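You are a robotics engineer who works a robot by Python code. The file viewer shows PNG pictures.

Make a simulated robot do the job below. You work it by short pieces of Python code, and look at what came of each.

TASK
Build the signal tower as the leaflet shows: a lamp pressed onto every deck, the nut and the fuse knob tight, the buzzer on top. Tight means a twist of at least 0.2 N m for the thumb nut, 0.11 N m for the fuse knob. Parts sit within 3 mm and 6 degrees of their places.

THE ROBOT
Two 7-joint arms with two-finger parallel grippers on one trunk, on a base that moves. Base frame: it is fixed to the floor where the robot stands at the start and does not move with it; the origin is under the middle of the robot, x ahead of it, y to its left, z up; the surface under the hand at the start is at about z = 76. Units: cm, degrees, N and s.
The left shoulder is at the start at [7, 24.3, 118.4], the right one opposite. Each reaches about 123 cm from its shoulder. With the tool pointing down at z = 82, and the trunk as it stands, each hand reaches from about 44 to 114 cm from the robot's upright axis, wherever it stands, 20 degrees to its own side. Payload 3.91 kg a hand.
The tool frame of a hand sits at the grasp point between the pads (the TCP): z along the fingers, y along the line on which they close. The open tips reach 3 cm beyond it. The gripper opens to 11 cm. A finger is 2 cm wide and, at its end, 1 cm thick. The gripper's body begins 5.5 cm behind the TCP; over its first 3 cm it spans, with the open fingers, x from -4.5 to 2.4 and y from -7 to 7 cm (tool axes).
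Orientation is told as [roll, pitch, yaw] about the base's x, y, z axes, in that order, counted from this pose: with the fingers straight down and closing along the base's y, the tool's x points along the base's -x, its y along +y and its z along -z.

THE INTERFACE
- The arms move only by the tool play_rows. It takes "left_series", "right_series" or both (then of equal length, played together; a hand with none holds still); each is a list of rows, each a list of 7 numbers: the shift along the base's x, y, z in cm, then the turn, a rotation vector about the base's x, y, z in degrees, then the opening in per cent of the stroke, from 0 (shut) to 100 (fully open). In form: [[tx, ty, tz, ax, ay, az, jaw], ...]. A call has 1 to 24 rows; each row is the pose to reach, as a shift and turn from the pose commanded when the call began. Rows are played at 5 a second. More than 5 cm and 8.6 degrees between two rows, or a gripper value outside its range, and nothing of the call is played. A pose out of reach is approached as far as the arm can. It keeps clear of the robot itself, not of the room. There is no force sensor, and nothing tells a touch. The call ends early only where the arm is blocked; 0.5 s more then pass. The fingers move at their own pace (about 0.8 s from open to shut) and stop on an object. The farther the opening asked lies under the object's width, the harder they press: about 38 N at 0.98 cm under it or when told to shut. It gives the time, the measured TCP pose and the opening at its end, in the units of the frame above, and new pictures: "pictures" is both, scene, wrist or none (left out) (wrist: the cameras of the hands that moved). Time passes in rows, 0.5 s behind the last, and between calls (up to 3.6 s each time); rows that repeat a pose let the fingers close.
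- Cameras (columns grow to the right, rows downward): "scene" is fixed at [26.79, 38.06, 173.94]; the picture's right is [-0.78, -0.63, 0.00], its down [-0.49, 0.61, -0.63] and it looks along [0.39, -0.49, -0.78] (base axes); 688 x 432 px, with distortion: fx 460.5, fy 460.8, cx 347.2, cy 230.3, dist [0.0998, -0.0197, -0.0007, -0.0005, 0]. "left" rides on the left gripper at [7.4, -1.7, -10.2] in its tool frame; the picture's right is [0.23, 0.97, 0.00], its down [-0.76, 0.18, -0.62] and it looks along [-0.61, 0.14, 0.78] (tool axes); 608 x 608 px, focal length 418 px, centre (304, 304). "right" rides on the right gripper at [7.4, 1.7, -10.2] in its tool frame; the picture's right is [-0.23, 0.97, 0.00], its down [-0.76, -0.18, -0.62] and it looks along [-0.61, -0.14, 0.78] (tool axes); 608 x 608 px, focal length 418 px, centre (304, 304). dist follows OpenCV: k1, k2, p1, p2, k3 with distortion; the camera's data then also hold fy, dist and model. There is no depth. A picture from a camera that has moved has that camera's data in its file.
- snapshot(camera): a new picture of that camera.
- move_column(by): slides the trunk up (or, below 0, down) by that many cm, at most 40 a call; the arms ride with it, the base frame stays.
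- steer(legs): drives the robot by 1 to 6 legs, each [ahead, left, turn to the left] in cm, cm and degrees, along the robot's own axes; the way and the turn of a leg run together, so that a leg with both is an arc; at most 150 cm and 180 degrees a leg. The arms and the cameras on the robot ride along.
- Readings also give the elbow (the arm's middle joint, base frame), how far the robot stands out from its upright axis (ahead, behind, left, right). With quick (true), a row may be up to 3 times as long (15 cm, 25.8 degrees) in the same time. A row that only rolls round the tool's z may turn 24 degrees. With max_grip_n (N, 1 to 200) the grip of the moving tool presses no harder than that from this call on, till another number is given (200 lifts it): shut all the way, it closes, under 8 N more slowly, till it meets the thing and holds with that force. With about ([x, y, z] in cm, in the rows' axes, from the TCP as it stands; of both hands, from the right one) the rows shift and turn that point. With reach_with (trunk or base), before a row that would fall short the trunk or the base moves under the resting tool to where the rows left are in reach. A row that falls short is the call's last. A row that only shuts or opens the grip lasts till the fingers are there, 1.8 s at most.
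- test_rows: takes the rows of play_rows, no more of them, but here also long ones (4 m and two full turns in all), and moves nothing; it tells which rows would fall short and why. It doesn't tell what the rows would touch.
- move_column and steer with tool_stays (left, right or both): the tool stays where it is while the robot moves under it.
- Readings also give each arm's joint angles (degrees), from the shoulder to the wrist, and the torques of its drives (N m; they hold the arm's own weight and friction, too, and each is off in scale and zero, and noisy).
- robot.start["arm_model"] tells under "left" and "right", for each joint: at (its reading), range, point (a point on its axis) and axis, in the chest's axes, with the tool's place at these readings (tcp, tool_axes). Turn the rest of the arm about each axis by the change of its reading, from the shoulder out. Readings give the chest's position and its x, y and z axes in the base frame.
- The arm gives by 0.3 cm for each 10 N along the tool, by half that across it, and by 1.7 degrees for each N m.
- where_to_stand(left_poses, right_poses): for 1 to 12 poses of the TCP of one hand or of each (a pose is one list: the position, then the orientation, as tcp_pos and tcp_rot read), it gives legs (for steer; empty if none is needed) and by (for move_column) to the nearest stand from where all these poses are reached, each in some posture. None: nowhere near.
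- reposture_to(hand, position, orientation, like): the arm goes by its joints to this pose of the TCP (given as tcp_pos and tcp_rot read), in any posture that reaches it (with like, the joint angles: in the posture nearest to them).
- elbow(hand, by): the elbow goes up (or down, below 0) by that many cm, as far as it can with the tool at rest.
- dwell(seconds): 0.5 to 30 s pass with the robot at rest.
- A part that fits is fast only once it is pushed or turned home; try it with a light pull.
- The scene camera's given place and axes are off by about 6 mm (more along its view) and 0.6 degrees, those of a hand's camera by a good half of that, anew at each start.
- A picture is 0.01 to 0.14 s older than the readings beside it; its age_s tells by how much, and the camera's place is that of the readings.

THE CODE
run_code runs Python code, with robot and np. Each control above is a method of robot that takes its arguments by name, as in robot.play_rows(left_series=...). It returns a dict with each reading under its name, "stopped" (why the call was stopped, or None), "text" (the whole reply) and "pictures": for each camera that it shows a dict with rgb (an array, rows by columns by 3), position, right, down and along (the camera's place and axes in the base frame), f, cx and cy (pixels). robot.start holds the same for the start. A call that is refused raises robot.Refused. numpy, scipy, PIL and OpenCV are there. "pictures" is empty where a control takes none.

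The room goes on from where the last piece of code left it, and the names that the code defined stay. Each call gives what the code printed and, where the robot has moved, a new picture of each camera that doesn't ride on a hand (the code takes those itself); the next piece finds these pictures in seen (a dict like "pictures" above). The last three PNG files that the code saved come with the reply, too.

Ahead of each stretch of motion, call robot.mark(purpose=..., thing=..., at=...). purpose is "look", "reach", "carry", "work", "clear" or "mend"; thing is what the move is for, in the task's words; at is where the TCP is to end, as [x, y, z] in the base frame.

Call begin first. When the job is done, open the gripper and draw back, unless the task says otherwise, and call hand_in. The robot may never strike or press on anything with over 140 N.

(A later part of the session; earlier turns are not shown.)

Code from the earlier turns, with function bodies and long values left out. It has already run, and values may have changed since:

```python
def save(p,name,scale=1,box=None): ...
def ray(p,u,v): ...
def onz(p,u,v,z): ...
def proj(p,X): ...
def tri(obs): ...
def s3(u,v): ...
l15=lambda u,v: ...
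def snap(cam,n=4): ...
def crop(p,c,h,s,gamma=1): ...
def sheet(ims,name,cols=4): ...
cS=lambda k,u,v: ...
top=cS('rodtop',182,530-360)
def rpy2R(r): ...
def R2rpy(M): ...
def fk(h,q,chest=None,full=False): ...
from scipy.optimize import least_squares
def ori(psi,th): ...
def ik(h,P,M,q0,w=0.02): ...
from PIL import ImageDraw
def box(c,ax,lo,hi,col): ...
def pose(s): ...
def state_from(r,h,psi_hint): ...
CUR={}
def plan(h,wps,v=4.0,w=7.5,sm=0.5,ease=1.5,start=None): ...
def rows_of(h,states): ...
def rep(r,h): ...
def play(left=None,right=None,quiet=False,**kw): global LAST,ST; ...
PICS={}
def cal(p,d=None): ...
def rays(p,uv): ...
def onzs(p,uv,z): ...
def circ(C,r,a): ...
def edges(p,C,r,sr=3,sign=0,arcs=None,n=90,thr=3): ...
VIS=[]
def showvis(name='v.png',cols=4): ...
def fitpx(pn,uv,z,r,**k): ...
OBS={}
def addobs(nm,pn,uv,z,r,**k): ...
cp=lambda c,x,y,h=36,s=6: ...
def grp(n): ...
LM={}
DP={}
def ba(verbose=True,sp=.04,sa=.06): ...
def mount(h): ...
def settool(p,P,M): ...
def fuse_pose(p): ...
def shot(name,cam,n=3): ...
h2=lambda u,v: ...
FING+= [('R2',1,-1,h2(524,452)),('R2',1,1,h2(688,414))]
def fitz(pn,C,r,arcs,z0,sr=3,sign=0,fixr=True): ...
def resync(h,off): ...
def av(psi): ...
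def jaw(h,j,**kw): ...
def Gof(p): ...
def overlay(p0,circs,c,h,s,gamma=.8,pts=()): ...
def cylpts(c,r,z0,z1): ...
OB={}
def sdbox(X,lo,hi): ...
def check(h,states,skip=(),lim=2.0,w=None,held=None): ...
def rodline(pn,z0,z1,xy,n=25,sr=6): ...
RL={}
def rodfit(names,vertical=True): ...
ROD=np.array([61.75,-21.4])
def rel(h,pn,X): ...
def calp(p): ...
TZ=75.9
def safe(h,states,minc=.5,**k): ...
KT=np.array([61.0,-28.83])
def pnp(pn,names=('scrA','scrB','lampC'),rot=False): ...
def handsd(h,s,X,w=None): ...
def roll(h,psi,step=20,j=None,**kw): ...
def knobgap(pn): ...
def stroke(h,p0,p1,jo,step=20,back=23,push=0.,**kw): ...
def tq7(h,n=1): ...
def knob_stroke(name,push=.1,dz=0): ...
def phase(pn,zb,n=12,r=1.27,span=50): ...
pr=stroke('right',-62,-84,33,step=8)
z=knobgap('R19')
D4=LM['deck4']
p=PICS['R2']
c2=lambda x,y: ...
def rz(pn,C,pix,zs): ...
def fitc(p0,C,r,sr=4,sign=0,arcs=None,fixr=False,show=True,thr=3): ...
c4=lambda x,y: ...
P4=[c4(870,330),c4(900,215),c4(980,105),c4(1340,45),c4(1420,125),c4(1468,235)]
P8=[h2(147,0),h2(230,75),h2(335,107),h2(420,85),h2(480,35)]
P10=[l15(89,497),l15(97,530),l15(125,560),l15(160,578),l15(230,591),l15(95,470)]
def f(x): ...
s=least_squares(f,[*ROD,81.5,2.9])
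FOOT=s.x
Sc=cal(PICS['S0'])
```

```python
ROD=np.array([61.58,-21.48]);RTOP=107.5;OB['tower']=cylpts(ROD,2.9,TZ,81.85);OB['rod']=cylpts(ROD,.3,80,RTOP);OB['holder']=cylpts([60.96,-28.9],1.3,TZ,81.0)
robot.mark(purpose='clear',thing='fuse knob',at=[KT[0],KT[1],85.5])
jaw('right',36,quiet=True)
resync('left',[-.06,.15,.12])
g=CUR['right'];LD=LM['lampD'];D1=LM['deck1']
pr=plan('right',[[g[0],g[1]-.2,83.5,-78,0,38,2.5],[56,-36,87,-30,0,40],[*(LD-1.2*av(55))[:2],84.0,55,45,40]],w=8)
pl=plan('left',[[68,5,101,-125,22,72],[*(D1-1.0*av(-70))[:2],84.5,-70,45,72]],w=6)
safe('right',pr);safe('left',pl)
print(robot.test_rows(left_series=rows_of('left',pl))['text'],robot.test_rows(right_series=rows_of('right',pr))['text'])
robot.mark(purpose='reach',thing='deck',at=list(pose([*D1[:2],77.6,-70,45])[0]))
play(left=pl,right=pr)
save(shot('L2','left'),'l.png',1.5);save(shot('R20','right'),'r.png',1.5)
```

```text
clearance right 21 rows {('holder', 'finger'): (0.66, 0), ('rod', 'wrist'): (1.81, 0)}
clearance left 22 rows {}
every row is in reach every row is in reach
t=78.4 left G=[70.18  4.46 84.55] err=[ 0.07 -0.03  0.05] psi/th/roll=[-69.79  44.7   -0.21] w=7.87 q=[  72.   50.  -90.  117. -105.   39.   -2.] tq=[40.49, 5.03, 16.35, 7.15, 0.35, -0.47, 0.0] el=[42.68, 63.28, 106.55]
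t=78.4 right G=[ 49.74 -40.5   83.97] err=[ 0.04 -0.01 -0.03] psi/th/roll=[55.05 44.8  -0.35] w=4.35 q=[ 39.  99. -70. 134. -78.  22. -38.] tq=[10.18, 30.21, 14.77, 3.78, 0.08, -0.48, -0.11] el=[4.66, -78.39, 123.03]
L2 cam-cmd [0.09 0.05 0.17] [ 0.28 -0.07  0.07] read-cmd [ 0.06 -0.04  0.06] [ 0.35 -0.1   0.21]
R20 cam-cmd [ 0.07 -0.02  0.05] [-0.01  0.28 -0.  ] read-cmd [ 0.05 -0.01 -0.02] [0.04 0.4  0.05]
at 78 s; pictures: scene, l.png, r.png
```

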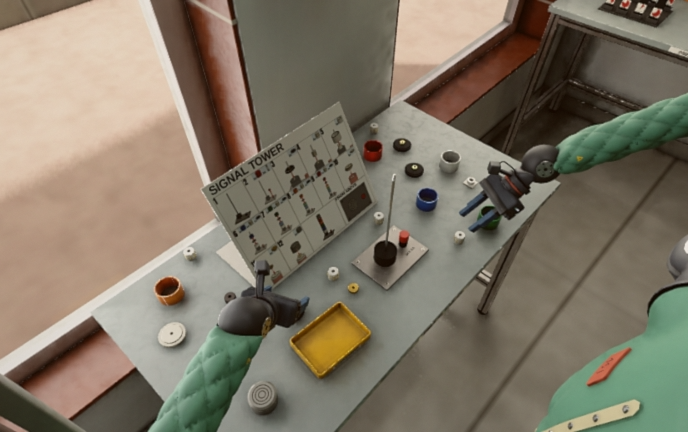

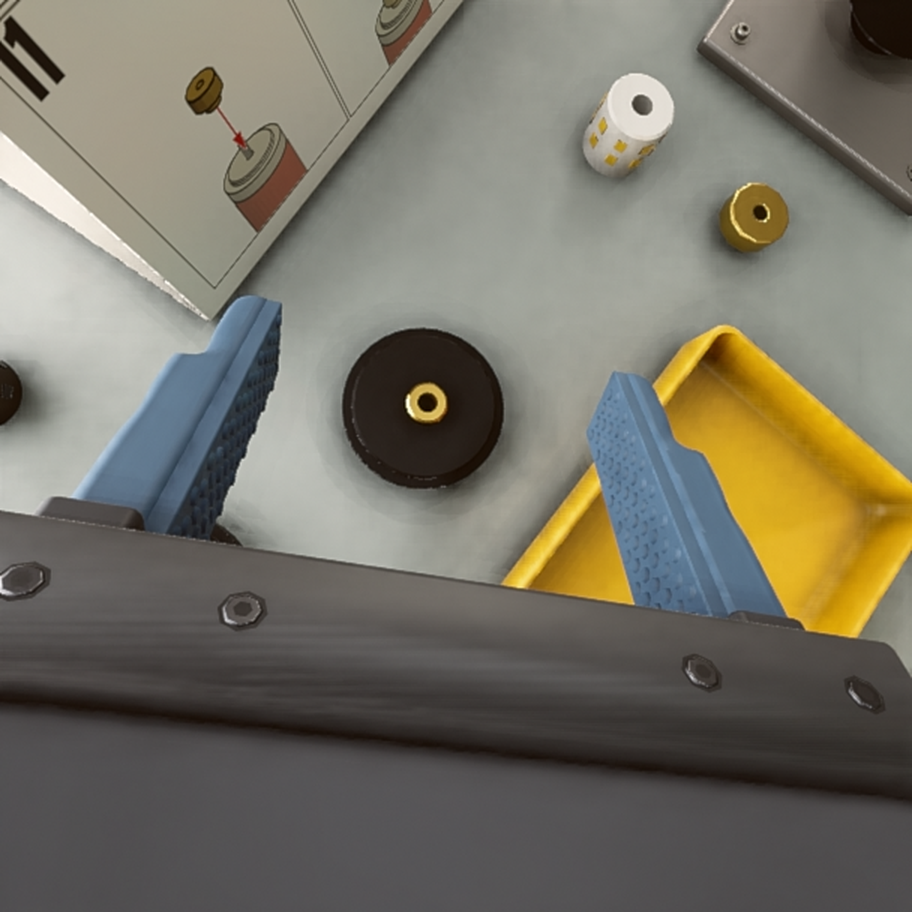

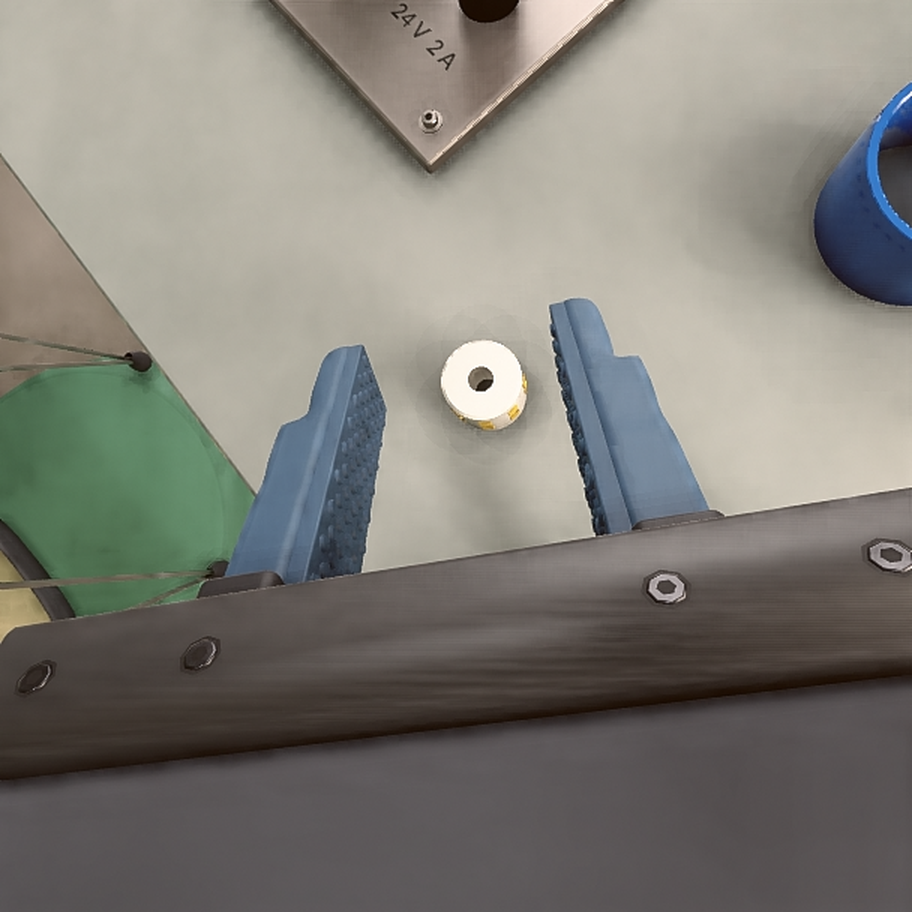

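```python
addobs('deck1','L2',l15(427,403),77.91,.345,sr=2,sign=1);addobs('lampB','L2',l15(642,105),78.66,.4,sr=2,sign=1);addobs('nut','L2',l15(761,213),77.2,.32,sr=2,sign=1)
addobs('scrC','L2',l15(743,29),77.1,.13,sr=1.5,sign=1);addobs('scrC','R4',h2(651,13),77.1,.13,sr=1.5,sign=1);addobs('scrC','R10',l15(22,363),77.1,.13,sr=1.5,sign=1)
addobs('scrD','R4',h2(354,147),77.1,.13,sr=1.5,sign=1)
addobs('lampD','R20',l15(481,379),78.66,.4,sr=2,sign=1);addobs('scrB','R20',l15(429,117),77.1,.13,sr=1.5,sign=1)
for pn in ('R11',):
    for n in('scrA','scrB','lampC'):
        C,r,c=fitc(PICS[pn],LM[n],.13 if n[0]=='s' else .41,sr=2.5,sign=1);OBS[(n,pn)]=c
showvis('v.png',6)
FING+=[('L2',1,1,l15(616,372)),('L2',-1,1,l15(587,433)),('L2',1,-1,l15(281,302))]
ba(False,sp=.06,sa=.08);print({k:LM[k] for k in('deck1','lampB','nut','scrC','lampD')},DP['L2'])
print(fitz('L2',LM['deck1'],2.9,[(-130,-10)],77.0),fitpx('L2',l15(424,405),77.0,2.9,arcs=[(-160,20)])[:2]);VIS.clear()
```

```text
deck1 L2 [70.42  3.41 77.91] 0.333 [284.55 267.84]
lampB L2 [ 69.04 -10.15  78.66] 0.396 [427.78  69.53]
nut L2 [ 62.7  -10.31  77.2 ] 0.297 [506.28 141.23]
scrC L2 [ 66.78 -17.17  77.1 ] 0.114 [496.02  18.49]
scrC R4 [ 66.77 -16.99  77.1 ] 0.122 [325.24   4.04]
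scrC R10 [ 66.72 -17.04  77.1 ] 0.135 [ 13.69 242.07]
scrD R4 [ 57.18 -16.24  77.1 ] 0.128 [176.25  73.85]
lampD R20 [ 50.42 -39.43  78.66] 0.405 [319.97 252.26]
scrB R20 [ 56.01 -30.73  77.1 ] 0.124 [285.37  77.19]
CAL {'left': array([ 0.2 , -0.17, -0.48,  0.09,  0.07,  0.45]), 'right': array([-0.13,  0.08, -0.37, -0.13,  0.03, -0.1 ]), 'scene': array([0.18, 0.2 , 0.83, 0.15, 0.27, 0.08])} sd [0.05 0.06 0.08 0.15 0.16 0.11 0.03 0.05 0.08 0.1  0.1  0.09] z [78.71 77.98 79.81] [0.08 0.1  0.09] finger [0.98 2.92 0.1 ]
{'deck1': array([70.4 ,  3.49, 77.98]), 'lampB': array([ 69.01, -10.04,  78.71]), 'nut': array([ 62.74, -10.08,  77.39]), 'scrC': array([ 66.75, -17.04,  77.16]), 'lampD': array([ 50.4 , -39.51,  78.71])} [-0.    0.03  0.01 -0.03  0.    0.02]
(np.float64(77.113), 2.9) (array([70.42,  3.45, 77.  ]), 2.894941788201436)
at 78 s; pictures: v.png
```

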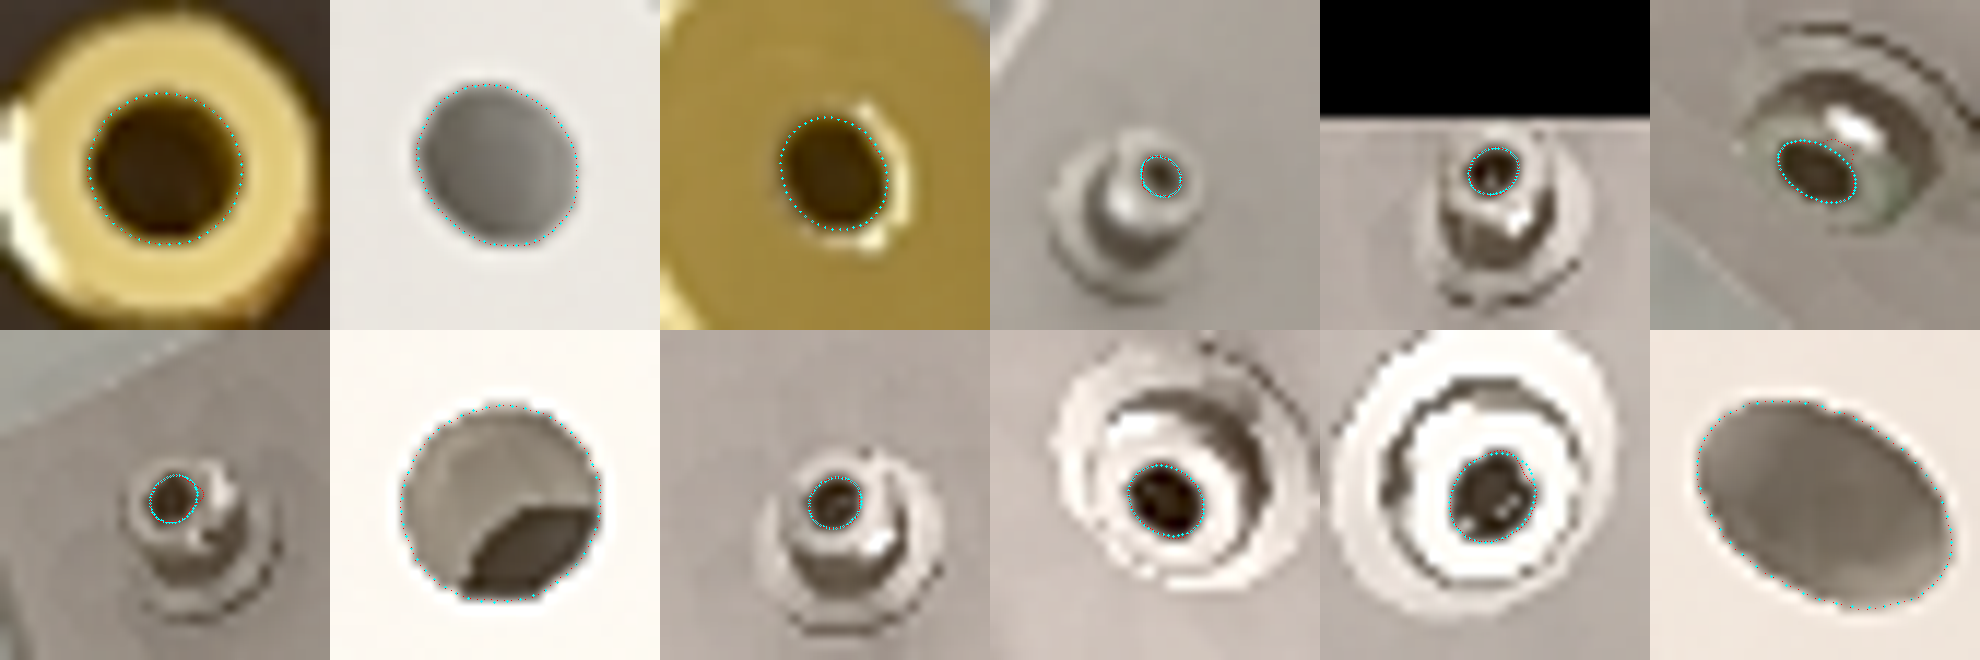

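```python
TZ=76.0
def Gtrue(pn):
    p=PICS[pn];q=calp(p);c=cal(p);return Gof(p)+(q['position']-c['position'])
OFF={'left':Gtrue('L2')-PICS['L2']['cur'][:3],'right':np.array([-.0,-.04,.05])};print(OFF,Gtrue('R20')-PICS['R20']['cur'][:3])
T=np.array([*LM['deck1'][:2],77.62])-OFF['left'];del OB['deck1']
pl=safe('left',plan('left',[[*T[:2],80,-70,45,68,2.5],[*T,-70,45,66,1.5]]))
play(left=pl,quiet=True);jaw('left',0,max_grip_n=20)
shot('L3','left')
robot.mark(purpose='carry',thing='deck',at=list(pose([*ROD,83.2,-80,45])[0]))
pl=safe('left',plan('left',[[*T[:2],82,-70,45,0,2.5],[63,-8,106,-80,45,0],[*(np.r_[ROD,0]-4.3*av(-80))[:2],109.9,-80,45,0,3]],sm=.8),w=5.8,held=(2.9,1.6,.4))
play(left=pl)
save(shot('L4','left'),'l.png',2);crop(PICS['L3'],(290,260),110,4,.7).save('a.png')
```

```text
{'left': array([0.07, 0.04, 0.1 ]), 'right': array([-0.  , -0.04,  0.05])} [ 0.06 -0.05  0.  ]
clearance left 6 rows {('tray', 'finger'): (0.81, 5)}
t=81.5 left G=[70.39  3.47 77.53] err=[0.05 0.01 0.01] psi/th/roll=[-69.92  44.8   -0.28] w=5.57 q=[  67.   48.  -91.  114. -110.   35.   -3.] tq=[39.82, 5.33, 14.31, 5.62, 0.15, -0.5, 0.0] el=[43.21, 61.65, 103.15]
L3 cam-cmd [ 0.15 -0.04  0.19] [ 0.29 -0.17 -0.06] read-cmd [0.05 0.01 0.01] [ 0.28 -0.2   0.08]
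clearance left 14 rows {('tray', 'finger'): (1.51, 0)}
t=84.7 left G=[ 60.85 -17.18 109.82] err=[ 0.02  0.07 -0.08] psi/th/roll=[-79.89  44.9   -0.21] w=5.57 q=[ 90.  29. -82. 122. -97.  53.  16.] tq=[44.73, -0.12, 15.87, 0.79, -0.01, -0.78, -0.16] el=[55.78, 47.59, 118.86]
L4 cam-cmd [ 0.22  0.07 -0.08] [ 0.11 -0.2   0.04] read-cmd [ 0.01  0.06 -0.07] [ 0.14 -0.19  0.11]
at 85 s; pictures: scene, l.png, a.png
```

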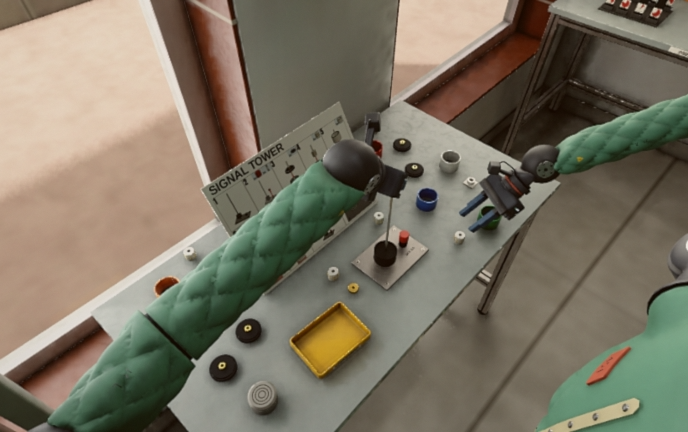

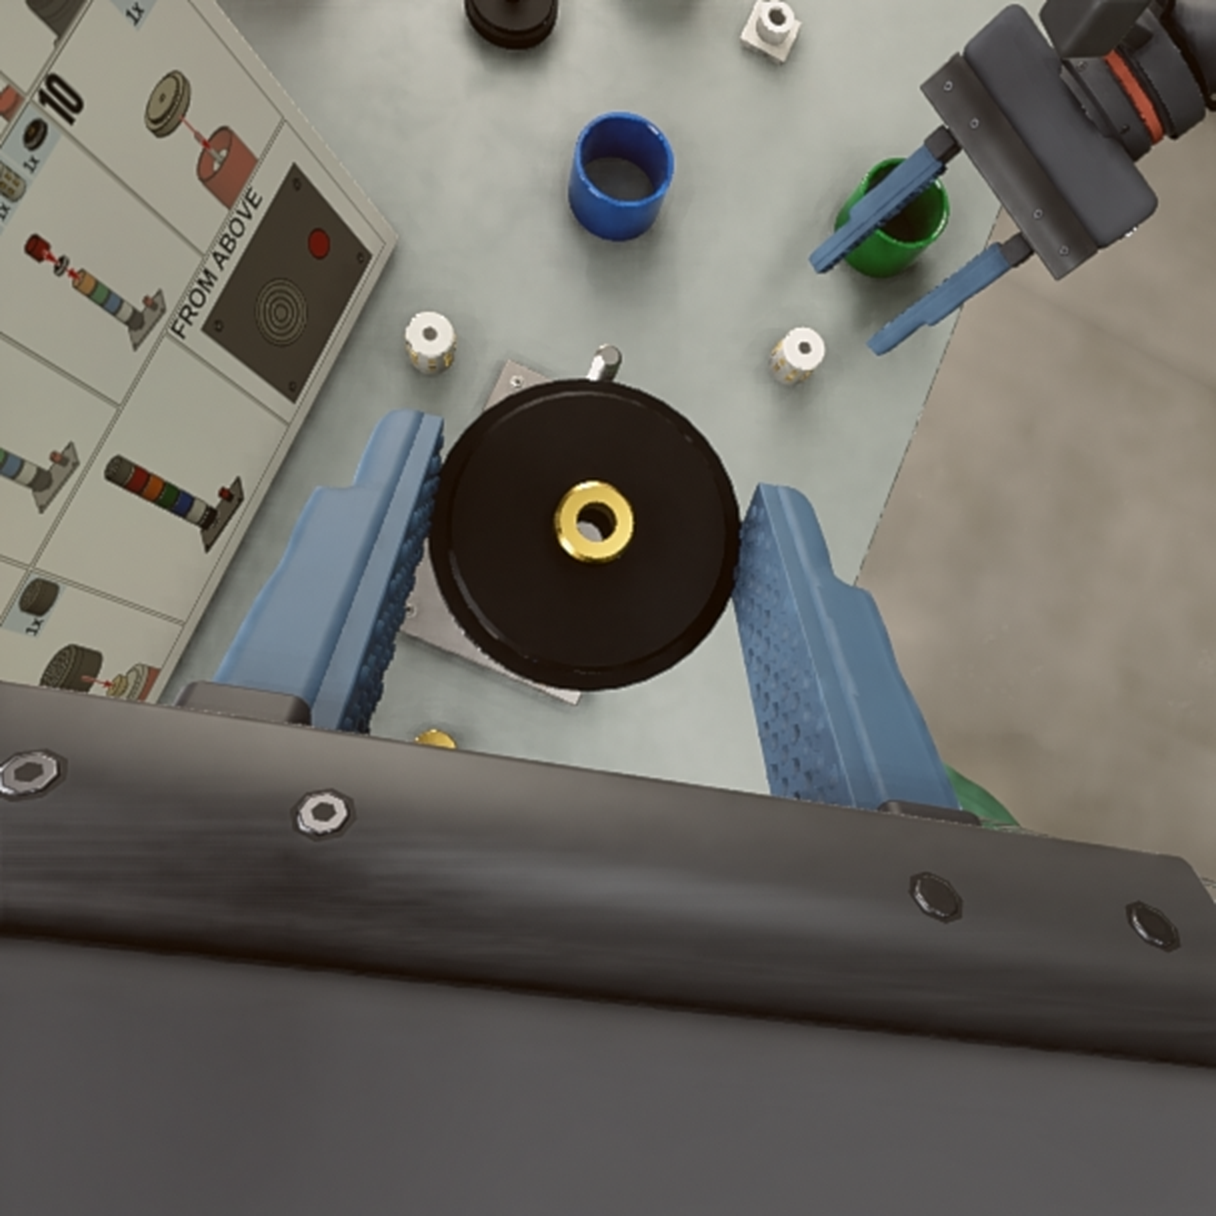

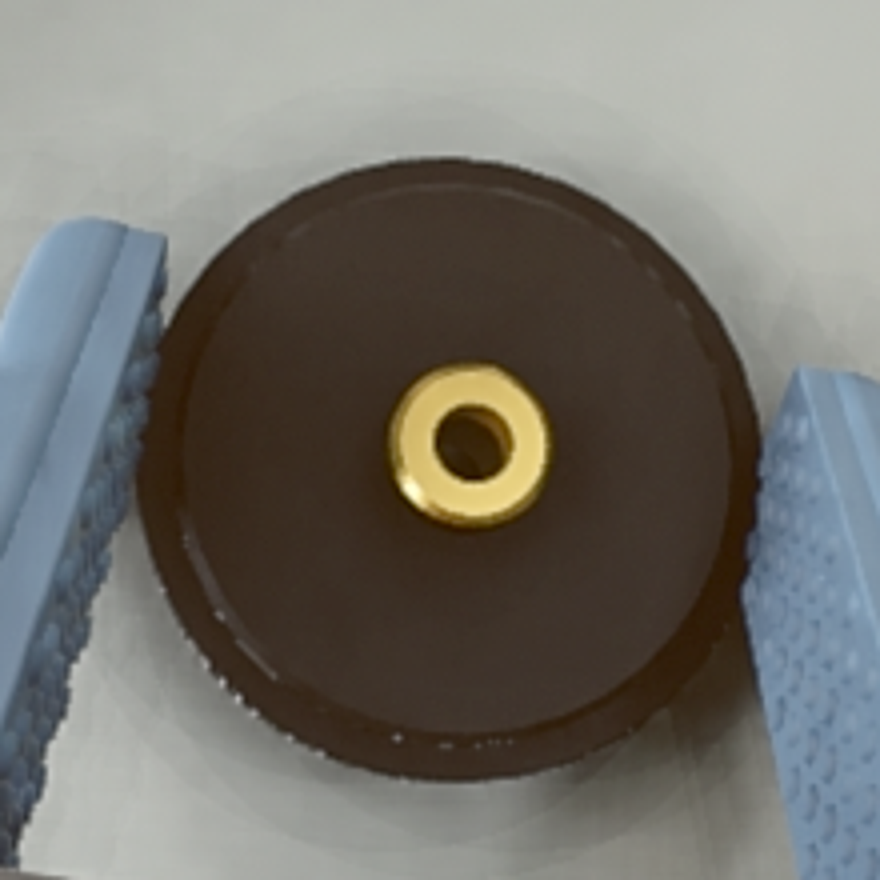

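```python
addobs('lampC','L4',h2(430,333),78.71,.4,sr=2,sign=1);addobs('lampD','L4',h2(805,348),78.71,.4,sr=2,sign=1);addobs('blue','L4',h2(624,157),79.8,2.87,sr=2,arcs=[(150,360)])
p=PICS['L4'];G=Gof(p)
Ch,r,c=fitpx('L4',h2(596,521),G[2]+.38,.345,sr=2,sign=1);print('hole',Ch-G,r,c)
Ch3,r,c=fitpx('L3',h2(596,521),Gof(PICS['L3'])[2]+.38,.345,sr=2,sign=1);print('hole L3',Ch3-Gof(PICS['L3']),r,c,Ch3)
Cf,r,c=fitc(p,G+[0,0,-.57],2.9,sr=3,arcs=[(-150,-10)]);print('flange',Cf-G,r)
showvis('v.png',6)
sheet([crop(p,h2(606,362),16,22,1),crop(p,h2(596,521),22,16,.8),crop(PICS['S0'],top,12,29.3,1)],'a.png',3)
```

```text
lampC L4 [ 71.   -31.56  78.71] 0.367 [214.5  166.44]
lampD L4 [ 50.56 -39.31  78.71] 0.354 [401.92 173.47]
blue L4 [ 64.15 -45.12  79.8 ] 2.764 [312.82  80.13]
hole [0.01 0.02 0.38] 0.348108960784654 [297.74 260.44]
hole L3 [0.   0.01 0.38] 0.34495560870776143 [297.91 260.29] [70.44  3.45 78.  ]
flange [ 0.    0.02 -0.57] 2.9015501692555508
at 85 s; pictures: v.png
```

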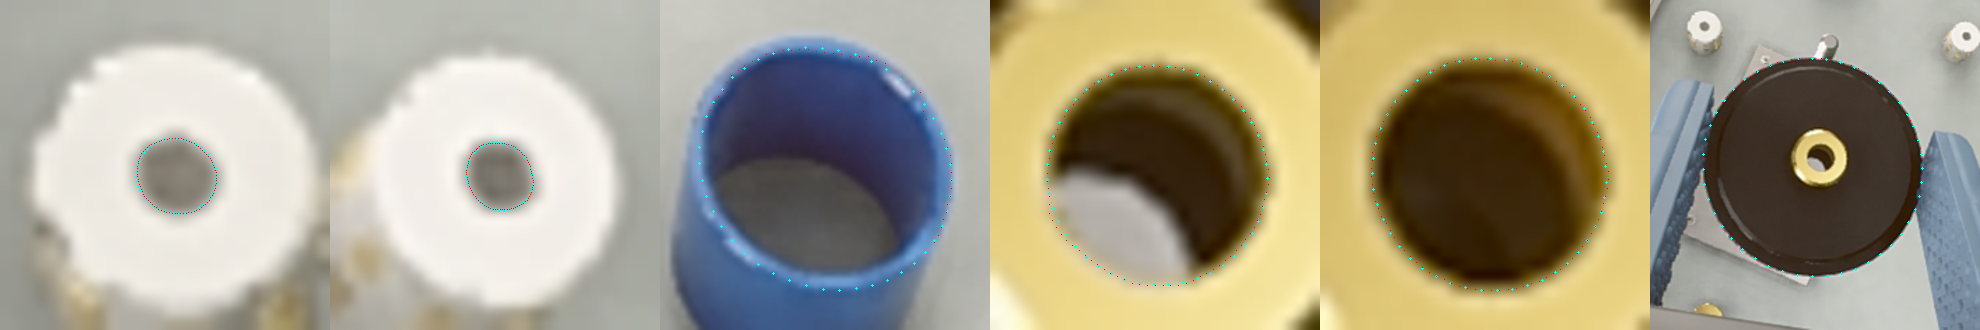

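```python
del OBS[('blue','L4')]
sheet([crop(p,h2(606,362),16,20,1),crop(PICS['S0'],top,12,26.6,1)],'a.png',2)
```

```text
at 85 s; pictures: a.png
```

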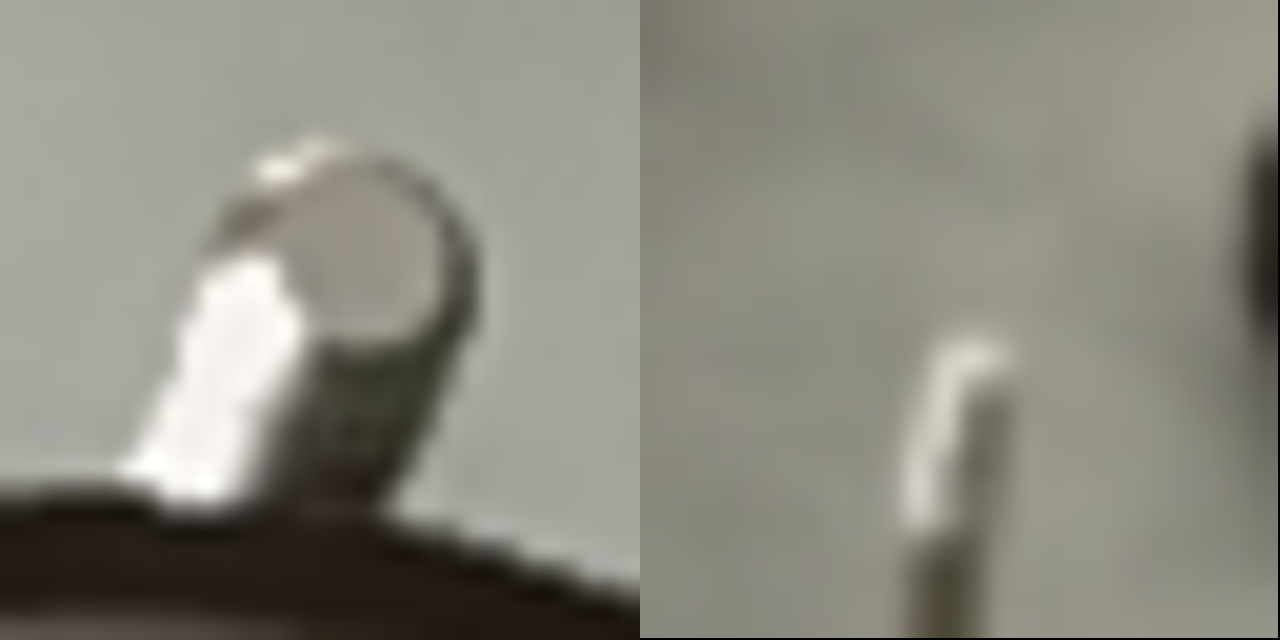

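```python
OBS[('tip','L4')]=cp(np.round(h2(606,362)),354,250,16,20);OBS[('tip','S0')]=cp(np.round(top),338,360,12,26.6)
ba(False,sp=.05,sa=.08);print(LM['tip'],Gtrue('L4')-PICS['L4']['cur'][:3],DP['L4'])
def f(x): return np.concatenate([np.linalg.norm(onzs(calp(PICS[k]),pp,x[2])[:,:2]-x[:2],axis=1)-x[3] for k,pp in (('R4',P4),('R8',P8),('R10',P10))])
FOOT=least_squares(f,[*ROD,81.5,2.9],loss='soft_l1',f_scale=.03).x;print('foot',FOOT)
def rodedges(pn,pix,z):
    return pix
# rod shaft centre lines, hand-picked silhouettes
RL['R4']=np.array([(c4(1012,30)+c4(1100,30))/2,(c4(1075,175)+c4(1155,175))/2,(c4(1130,300)+c4(1200,300))/2])
c10=lambda x,y:cp(np.round(proj(cal(PICS['R10']),[61.75,-21.4,80.5])[0]),x-800,y,100,4)
RL['R10']=np.array([(l15(158,603)+np.array(l15(188,603)))/2,(l15(181,552)+np.array(l15(207,552)))/2])
RL['S3']=RL['S3'][3:]
print(rodfit(['S3','R4','R10']))
for z in (107.2,107.5,107.8): print(z,onz(calp(PICS['L4']),*OBS[('tip','L4')],z),onz(cal(PICS['S0']),*OBS[('tip','S0')],z))
```

```text
CAL {'left': array([ 0.18, -0.17, -0.45,  0.14,  0.15,  0.46]), 'right': array([-0.13,  0.06, -0.35, -0.15,  0.04, -0.11]), 'scene': array([-0.02,  0.28,  0.92,  0.17,  0.35,  0.03])} sd [0.04 0.06 0.08 0.12 0.14 0.1  0.03 0.05 0.07 0.1  0.09 0.09] z [78.69 77.97 79.79] [0.07 0.1  0.08] finger [0.98 2.94 0.1 ]
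[ 61.63 -21.47 107.26] [ 0.08  0.04 -0.06] [ 0.05 -0.02 -0.01  0.03  0.07  0.02]
foot [ 61.58 -21.51  81.93   2.83]
(array([ 61.62, -21.68,   0.  ,   0.  ]), np.float64(0.25891902062540906))
107.2 [ 61.63 -21.49 107.2 ] [ 61.61 -21.61 107.2 ]
107.5 [ 61.64 -21.36 107.5 ] [ 61.46 -21.33 107.5 ]
107.8 [ 61.64 -21.22 107.8 ] [ 61.3  -21.06 107.8 ]
at 85 s; pictures: none, as the robot has not moved
```

```python
TIP=np.array([61.63,-21.50,107.22]);ROD=TIP[:2].copy();RTOP=TIP[2];OB['rod']=cylpts(ROD,.3,80,RTOP);OB['tower']=cylpts(ROD,2.9,TZ,81.9)
TL=np.array([61.54,-21.56])
pl=plan('left',[[*TL,109.6,-80,45,0,1.8],[*TL,109.2,-80,45,0,.3],[*TL,108.4,-80,45,0,.3]],sm=.25)
play(left=safe('left',pl,w=5.8))
p=shot('L5','left');G=Gof(p)
Ch,r,c=fitpx('L5',(297.8,260.4),G[2]+.38,.345,sr=2,sign=1);print('hole',Ch-G,r,c);Cf,r,c=fitc(p,G+[0,0,-.57],2.9,sr=3,arcs=[(-150,-10)]);print('flange',Cf-G,r)
VIS.clear();sheet([crop(p,(298,260),22,14,.7),crop(p,(298,260),110,2.8,.7)],'a.png',2)
```

```text
clearance left 8 rows {}
t=86.4 left G=[ 61.67 -21.55 108.44] err=[0.13 0.01 0.04] psi/th/roll=[-79.89  44.9   -0.21] w=5.57 q=[  89.   24.  -82.  118. -100.   53.   17.] tq=[46.87, -0.15, 17.62, -0.51, -0.24, -0.43, -0.03] el=[57.97, 43.37, 117.71]
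L5 cam-cmd [ 0.18 -0.08 -0.  ] [ 0.1  -0.3  -0.05] read-cmd [0.13 0.01 0.05] [ 0.14 -0.19  0.11]
hole [ 0.02 -0.03  0.38] 0.34528984075062075 [297.86 259.34]
flange [ 0.02  0.04 -0.57] 2.9003034917979056
at 86 s; pictures: scene, a.png
```

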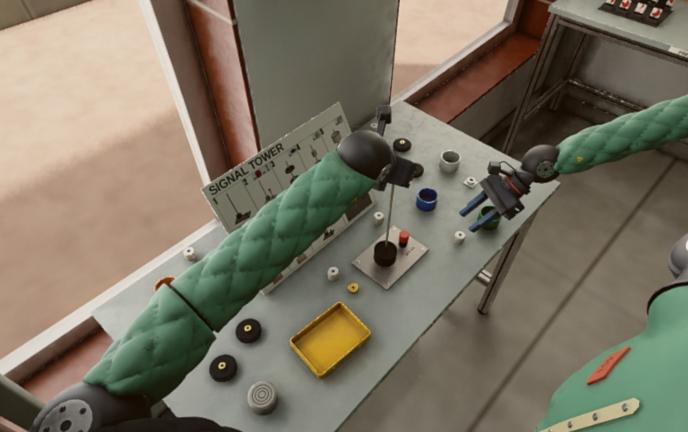

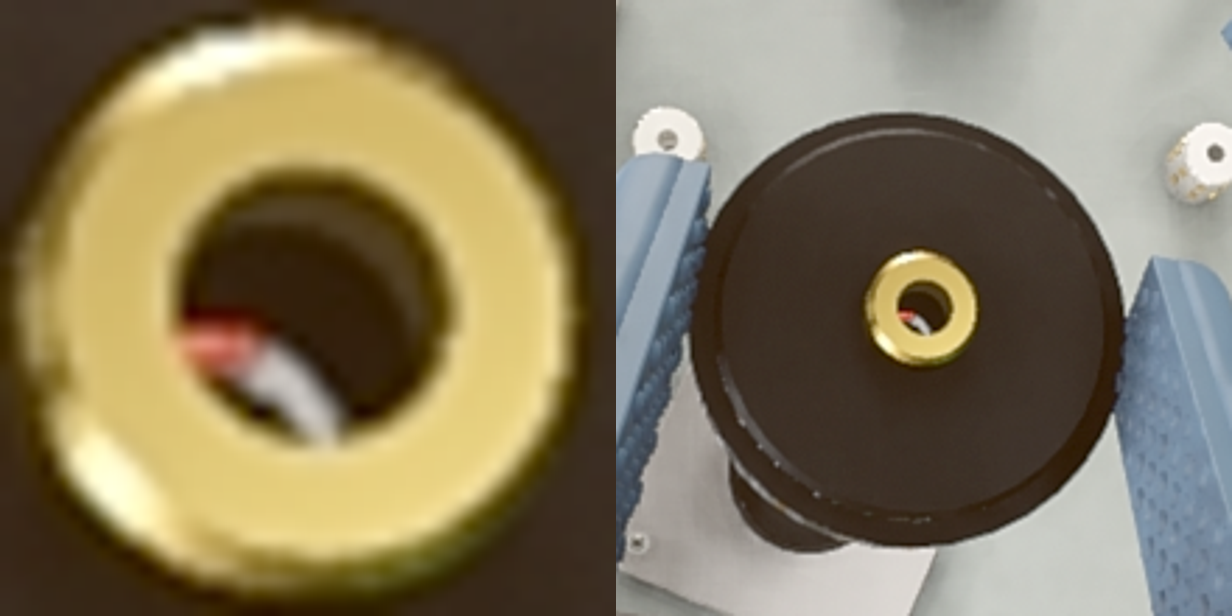

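```python
TL=np.array([61.55,-21.48])
play(left=plan('left',[[*TL,108.35,-80,45,0,.3],[*TL,106.6,-80,45,0,.5]],sm=.2))
p=shot('L6','left');G=Gof(p)
Ch,r,c=fitpx('L6',(297.8,260.4),G[2]+.38,.72,sr=3,sign=-1);print('hub',Ch-G,r,c);Cf,r,c=fitc(p,G+[0,0,-.57],2.9,sr=3,arcs=[(-150,-10)]);print('flange',Cf-G,r)
Ch,r,c=fitpx('L4',(297.8,260.4),Gof(PICS['L4'])[2]+.38,.72,sr=3,sign=-1);print('hub before',Ch-Gof(PICS['L4']),r,c)
VIS.clear();sheet([crop(p,(298,260),22,14,.7),crop(p,(298,260),110,2.8,.7)],'a.png',2)
```

```text
t=87.8 left G=[ 61.58 -21.46 106.74] err=[0.03 0.02 0.14] psi/th/roll=[-79.89  44.9   -0.21] w=5.57 q=[  88.   25.  -84.  118. -102.   52.   18.] tq=[45.79, -2.07, 17.03, 3.03, 0.0, -0.93, 0.03] el=[57.67, 43.41, 117.09]
L6 cam-cmd [ 0.2  -0.03  0.11] [ 0.06 -0.13 -0.07] read-cmd [0.03 0.02 0.15] [ 0.14 -0.19  0.11]
hub [ 0.07 -0.02  0.38] 0.6781193250740131 [296.38 259.21]
flange [ 0.02  0.04 -0.57] 2.9004001860215443
hub before [ 0.06 -0.    0.38] 0.6730228872289611 [296.65 259.71]
at 88 s; pictures: scene, a.png
```

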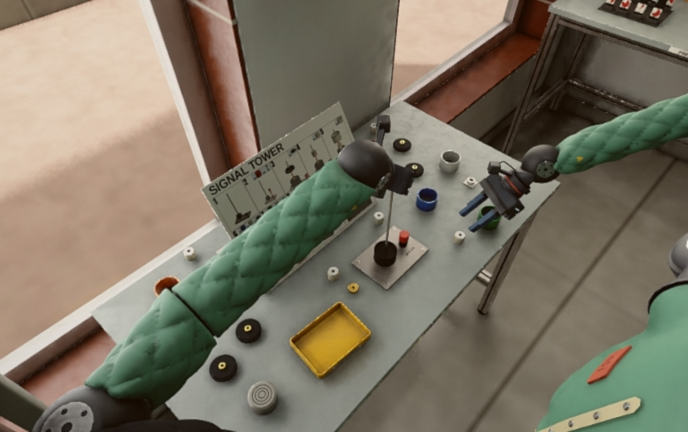

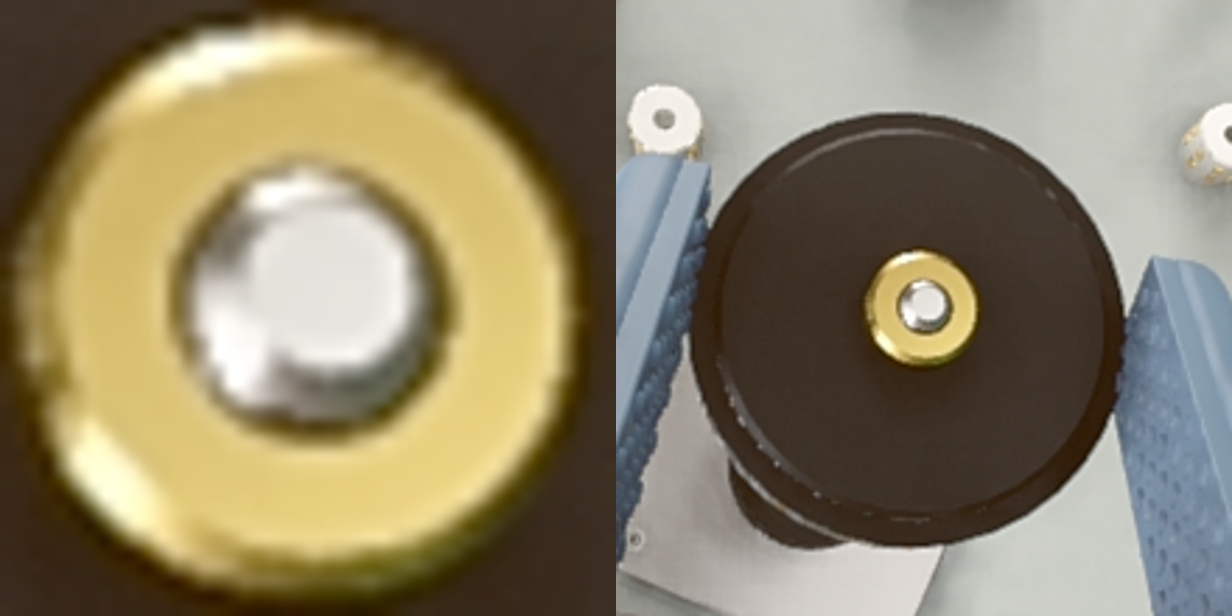

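```python
OBS[('tip','L6')]=cp((298,260),333,282,22,14)
for n in('lampC',):
    C,r,c=fitc(PICS['L6'],LM[n],.38,sr=2.5,sign=1,show=False);OBS[(n,'L6')]=c
ba(False,sp=.05,sa=.08);print(LM['tip'],Gtrue('L6'))
pl=plan('left',[[*TL,85,-80,45,0,2.2],[*TL,83.12,-80,45,0,.6]],sm=.4)
play(left=safe('left',pl,w=5.8,skip=('tower',)))
p=shot('L7','left');G=Gof(p);save(p,'l.png',1.5)
Cf,r,c=fitc(p,G+[0,0,-.57],2.9,sr=3,arcs=[(-150,-10)]);print('flange',Cf-G,r);VIS.clear()
pnp('L7',('scrA','scrB','scrC','lampC'));showvis()
```

```text
CAL {'left': array([ 0.17, -0.17, -0.47,  0.1 ,  0.19,  0.45]), 'right': array([-0.13,  0.07, -0.37, -0.15,  0.04, -0.11]), 'scene': array([-0.  ,  0.31,  0.87,  0.19,  0.34,  0.04])} sd [0.04 0.06 0.07 0.11 0.12 0.1  0.03 0.05 0.06 0.1  0.09 0.09] z [78.7  77.97 79.8 ] [0.07 0.1  0.08] finger [0.98 2.93 0.1 ]
[ 61.65 -21.53 107.18] [ 61.65 -21.46 106.71]
clearance left 15 rows {('rod', 'cam'): (1.47, 7)}
t=91.0 left G=[ 61.59 -21.45  83.17] err=[0.04 0.03 0.05] psi/th/roll=[-79.96  45.    -0.14] w=5.55 q=[  72.   24.  -94.  114. -121.   42.   16.] tq=[41.32, -1.69, 13.71, 7.56, 0.3, -0.15, 0.18] el=[55.1, 43.47, 102.82]
L7 cam-cmd [ 0.14 -0.03  0.1 ] [ 0.05 -0.23 -0.08] read-cmd [0.04 0.03 0.05] [ 0.02 -0.14  0.04]
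flange [-0.    0.02 -0.57] 2.89614040596027
few edges
L7 n 4 true G [ 61.58 -21.45  83.24] minus cmd [0.03 0.03 0.12] res 0.96
at 91 s; pictures: scene, l.png, v.png
```

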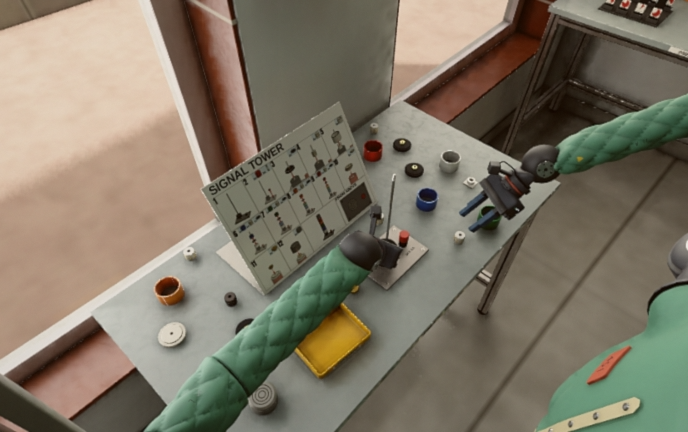

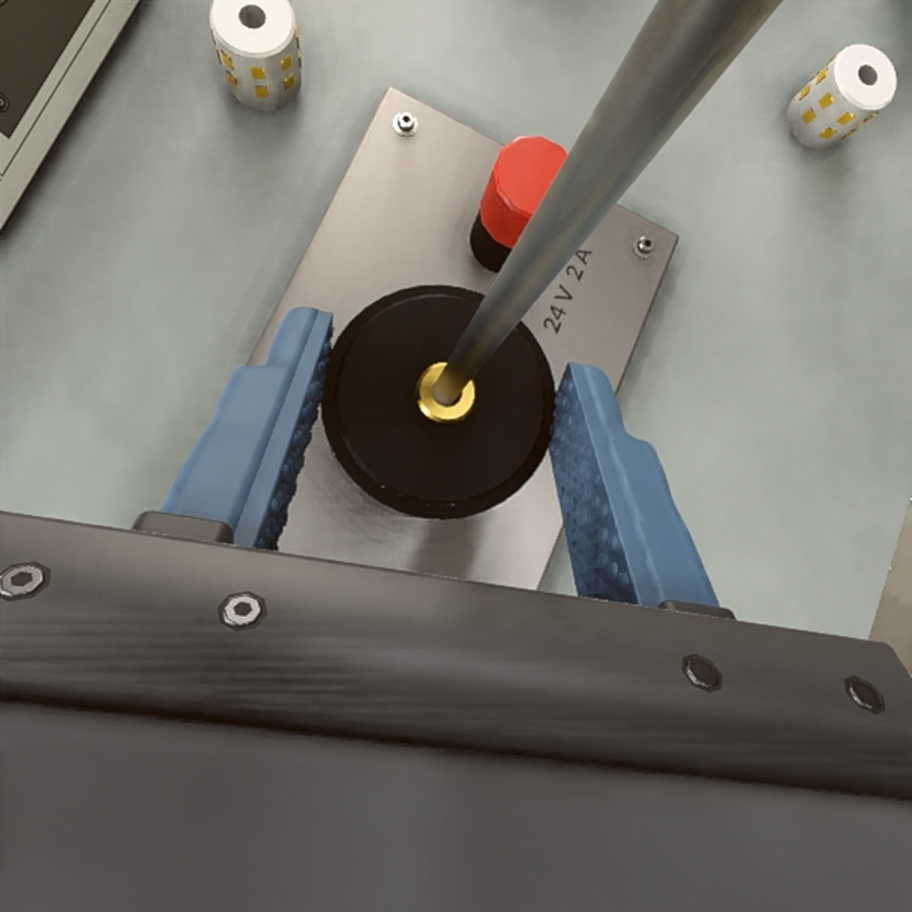

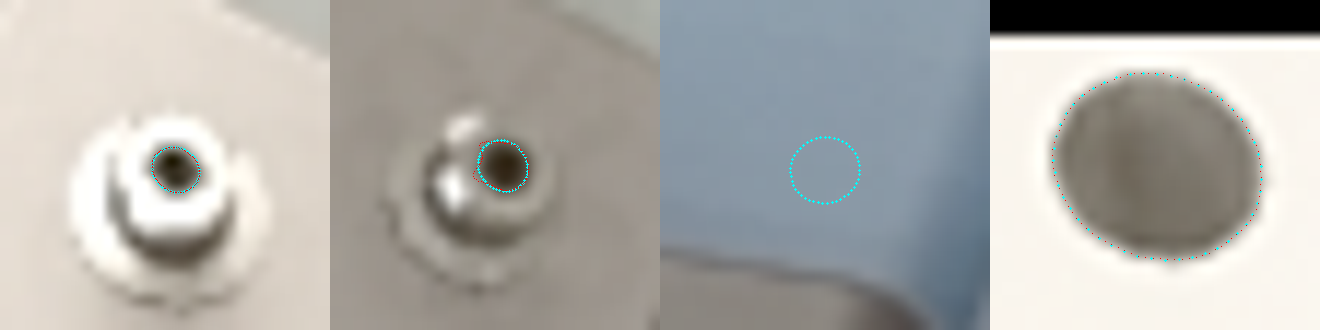

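```python
for n in('scrA','scrB','lampC','lampD'):
    C,r,c=fitc(PICS['L7'],LM[n],.13 if n[0]=='s' else .4,sr=2.5,sign=1,show=False);OBS[(n,'L7')]=c
ba(False,sp=.05,sa=.08);print(Gtrue('L7'))
robot.mark(purpose='clear',thing='deck',at=list(pose([60.5,-15,86,-80,45])[0]))
jaw('left',68,quiet=True)
p=shot('L8','left');z0=Gof(PICS['L7'])[2]-.57
print('flange r held',fitc(PICS['L7'],Gof(PICS['L7'])+[0,0,-.57],2.9,sr=3,arcs=[(-150,-10),(40,140)],show=False),'\nfree',fitc(p,Gof(p)+[0,0,-.57],2.9,sr=3,arcs=[(-150,-10),(40,140)],show=False))
g=CUR['left'];D2=LM['deck2']
pl=safe('left',plan('left',[[*(g[:3]-4.5*av(-80)+[0,0,2.2]),-80,45,68,2.5],[68,0,87,-75,45,70],[*(D2-1.0*av(-70))[:2],83.5,-70,45,70]]),skip=('tower',))
T=np.array([*LM['lampD'][:2],77.95])-[.05,-.05,.03];del OB['lampD']
pr=safe('right',plan('right',[[*T[:2],80.5,55,45,38,2],[*T,55,45,36,1.2]]))
robot.mark(purpose='reach',thing='lamp',at=list(pose([*T,55,45])[0]))
play(left=pl,right=pr);jaw('right',0,max_grip_n=30)
save(shot('L9','left'),'l.png',1.2);crop(shot('R21','right'),(304,250),80,5).save('r.png')
```

```text
CAL {'left': array([ 0.17, -0.16, -0.49,  0.1 ,  0.2 ,  0.43]), 'right': array([-0.13,  0.07, -0.37, -0.14,  0.03, -0.09]), 'scene': array([-0.01,  0.3 ,  0.85,  0.19,  0.35,  0.04])} sd [0.04 0.05 0.07 0.11 0.11 0.08 0.03 0.05 0.06 0.1  0.09 0.08] z [78.71 77.98 79.81] [0.06 0.1  0.08] finger [0.98 2.92 0.1 ]
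[ 61.59 -21.47  83.22]
L8 cam-cmd [ 0.13  0.1  -0.04] [ 0.15 -0.22  0.03] read-cmd [-0.03  0.07 -0.04] [ 0.04 -0.21  0.11]
flange r held (array([ 61.64, -21.45,  82.62]), 2.9046220437843036, array([294.23, 266.14])) 
free (array([ 61.71, -21.42,  82.51]), 2.903339468875172, array([292.02, 263.46]))
clearance left 13 rows {('rod', 'cam'): (1.74, 0)}
clearance right 6 rows {('green', 'body'): (1.05, 5)}
t=95.5 left G=[74.27 14.13 83.43] err=[ 0.02 -0.21 -0.07] psi/th/roll=[-69.97  45.     0.07] w=7.65 q=[ 76.  56. -94. 112. -88.  35. -22.] tq=[37.25, 4.43, 16.84, 3.89, 0.19, -0.57, 0.19] el=[38.83, 67.2, 109.62]
t=95.5 right G=[ 50.52 -39.61  77.95] err=[ 0.16 -0.15  0.03] psi/th/roll=[55.07 44.7  -0.07] w=4.07 q=[ 38.  94. -75. 130. -87.  18. -34.] tq=[12.04, 30.9, 13.92, 4.86, 0.13, -0.57, -0.04] el=[7.67, -78.33, 118.74]
t=96.5 right G=[ 50.56 -39.57  77.98] err=[ 0.2  -0.11  0.06] psi/th/roll=[55.08 44.7  -0.28] w=2.46 q=[ 38.  94. -75. 130. -86.  19. -34.] tq=[11.46, 30.3, 13.85, 5.46, -0.01, -0.58, -0.08] el=[7.67, -78.33, 118.74]
L9 cam-cmd [ 0.12 -0.2  -0.1 ] [0.03 0.04 0.06] read-cmd [-0.06 -0.03 -0.07] [-0.02  0.07  0.03]
R21 cam-cmd [ 0.05 -0.06  0.13] [-0.07  0.4   0.06] read-cmd [ 0.21 -0.11  0.07] [-0.08  0.4   0.08]
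at 97 s; pictures: scene, l.png, r.png
```

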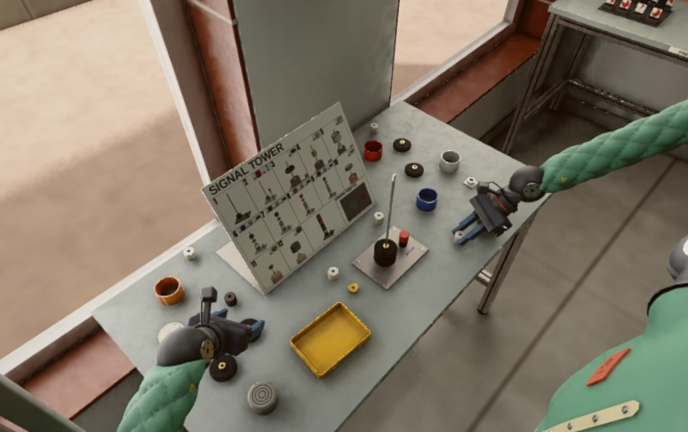

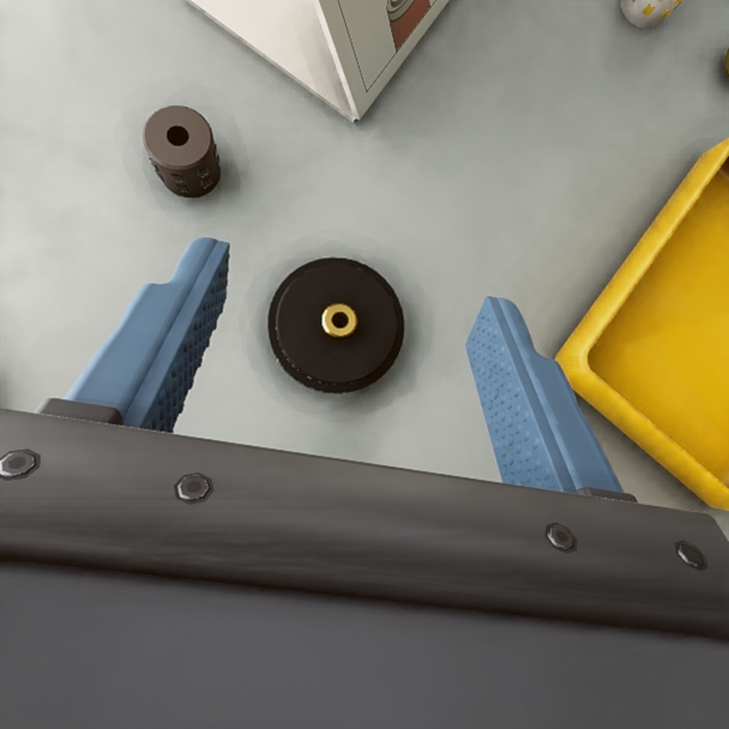

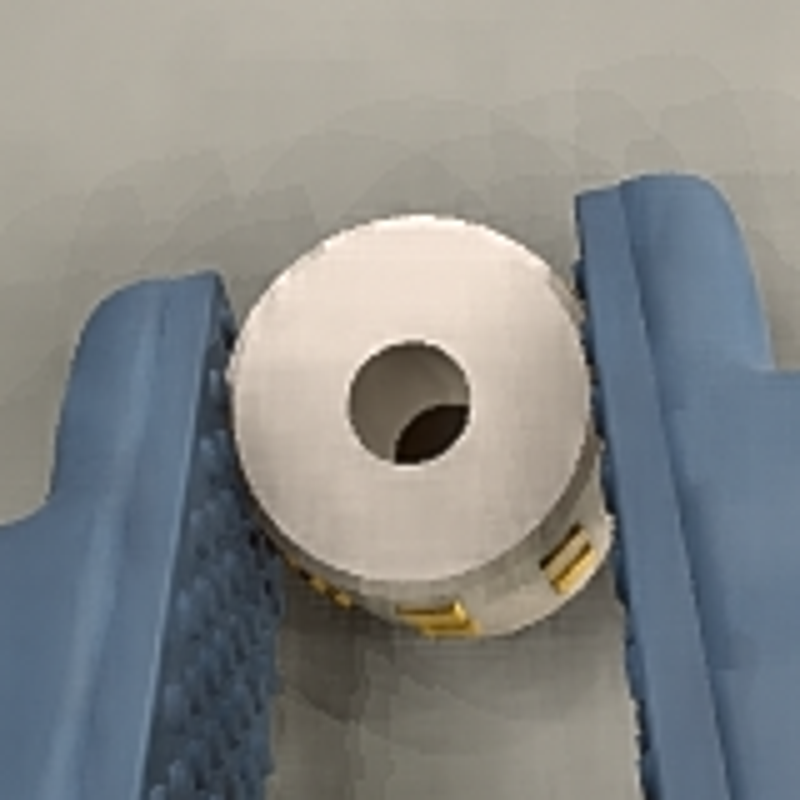

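```python
LMgone={'deck1','lampD'}
OB['tower']=np.vstack([cylpts(ROD,2.9,TZ,82.9),cylpts(ROD,.75,82.9,83.6)])
g=CUR['right']
robot.mark(purpose='carry',thing='lamp',at=list(pose([*ROD,84.9,80,45])[0]))
pr=safe('right',plan('right',[[*g[:2],82,55,45,0,2.5],[59,-29,106,80,45,0],[*(np.r_[ROD,0]-2.4*av(80))[:2],109.8,80,45,0,3]],sm=.8),w=2.5,held=(1.25,2,.8))
play(right=pr)
p=shot('R22','right');save(p,'r.png',1.5)
def inhand(pn,dz,r,sign=1,sr=3,uv=None,arcs=None):
    p=PICS[pn];G=Gof(p);C0=G+[0,0,dz] if uv is None else onz(cal(p),*uv,G[2]+dz)
    C,rr,c=fitc(p,C0,r,sr=sr,sign=sign,arcs=arcs);return C-G,round(rr,3),c
print(inhand('R21',.73,.4,uv=(305,250)),inhand('R22',.73,.4,uv=(305,250)));VIS.clear()
ct=proj(cal(p),LM['tip'])[0];print(ct)
overlay(p,[(LM['tip'],.2),(LM['tip']-[0,0,.15],.3)],ct,16,20,1).save('a.png')
```

```text
clearance right 13 rows {('green', 'body'): (1.28, 0)}
t=99.5 right G=[ 61.16 -23.78 109.93] err=[-0.06  0.08  0.13] psi/th/roll=[79.84 45.2  -0.14] w=2.45 q=[ 64.  72. -52. 127. -68.  64. -29.] tq=[26.85, 14.9, 17.31, 0.36, 0.34, -0.66, -0.18] el=[25.62, -74.71, 112.17]
R22 cam-cmd [-0.06 -0.14  0.16] [ 0.17  0.06 -0.15] read-cmd [-0.06  0.08  0.13] [ 0.22  0.1  -0.16]
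(array([-0.02, -0.04,  0.73]), 0.412, array([305.31, 250.12])) (array([-0.01, -0.05,  0.73]), 0.413, array([305.37, 250.14]))
[310.55 211.99]
at 100 s; pictures: scene, r.png, a.png
```

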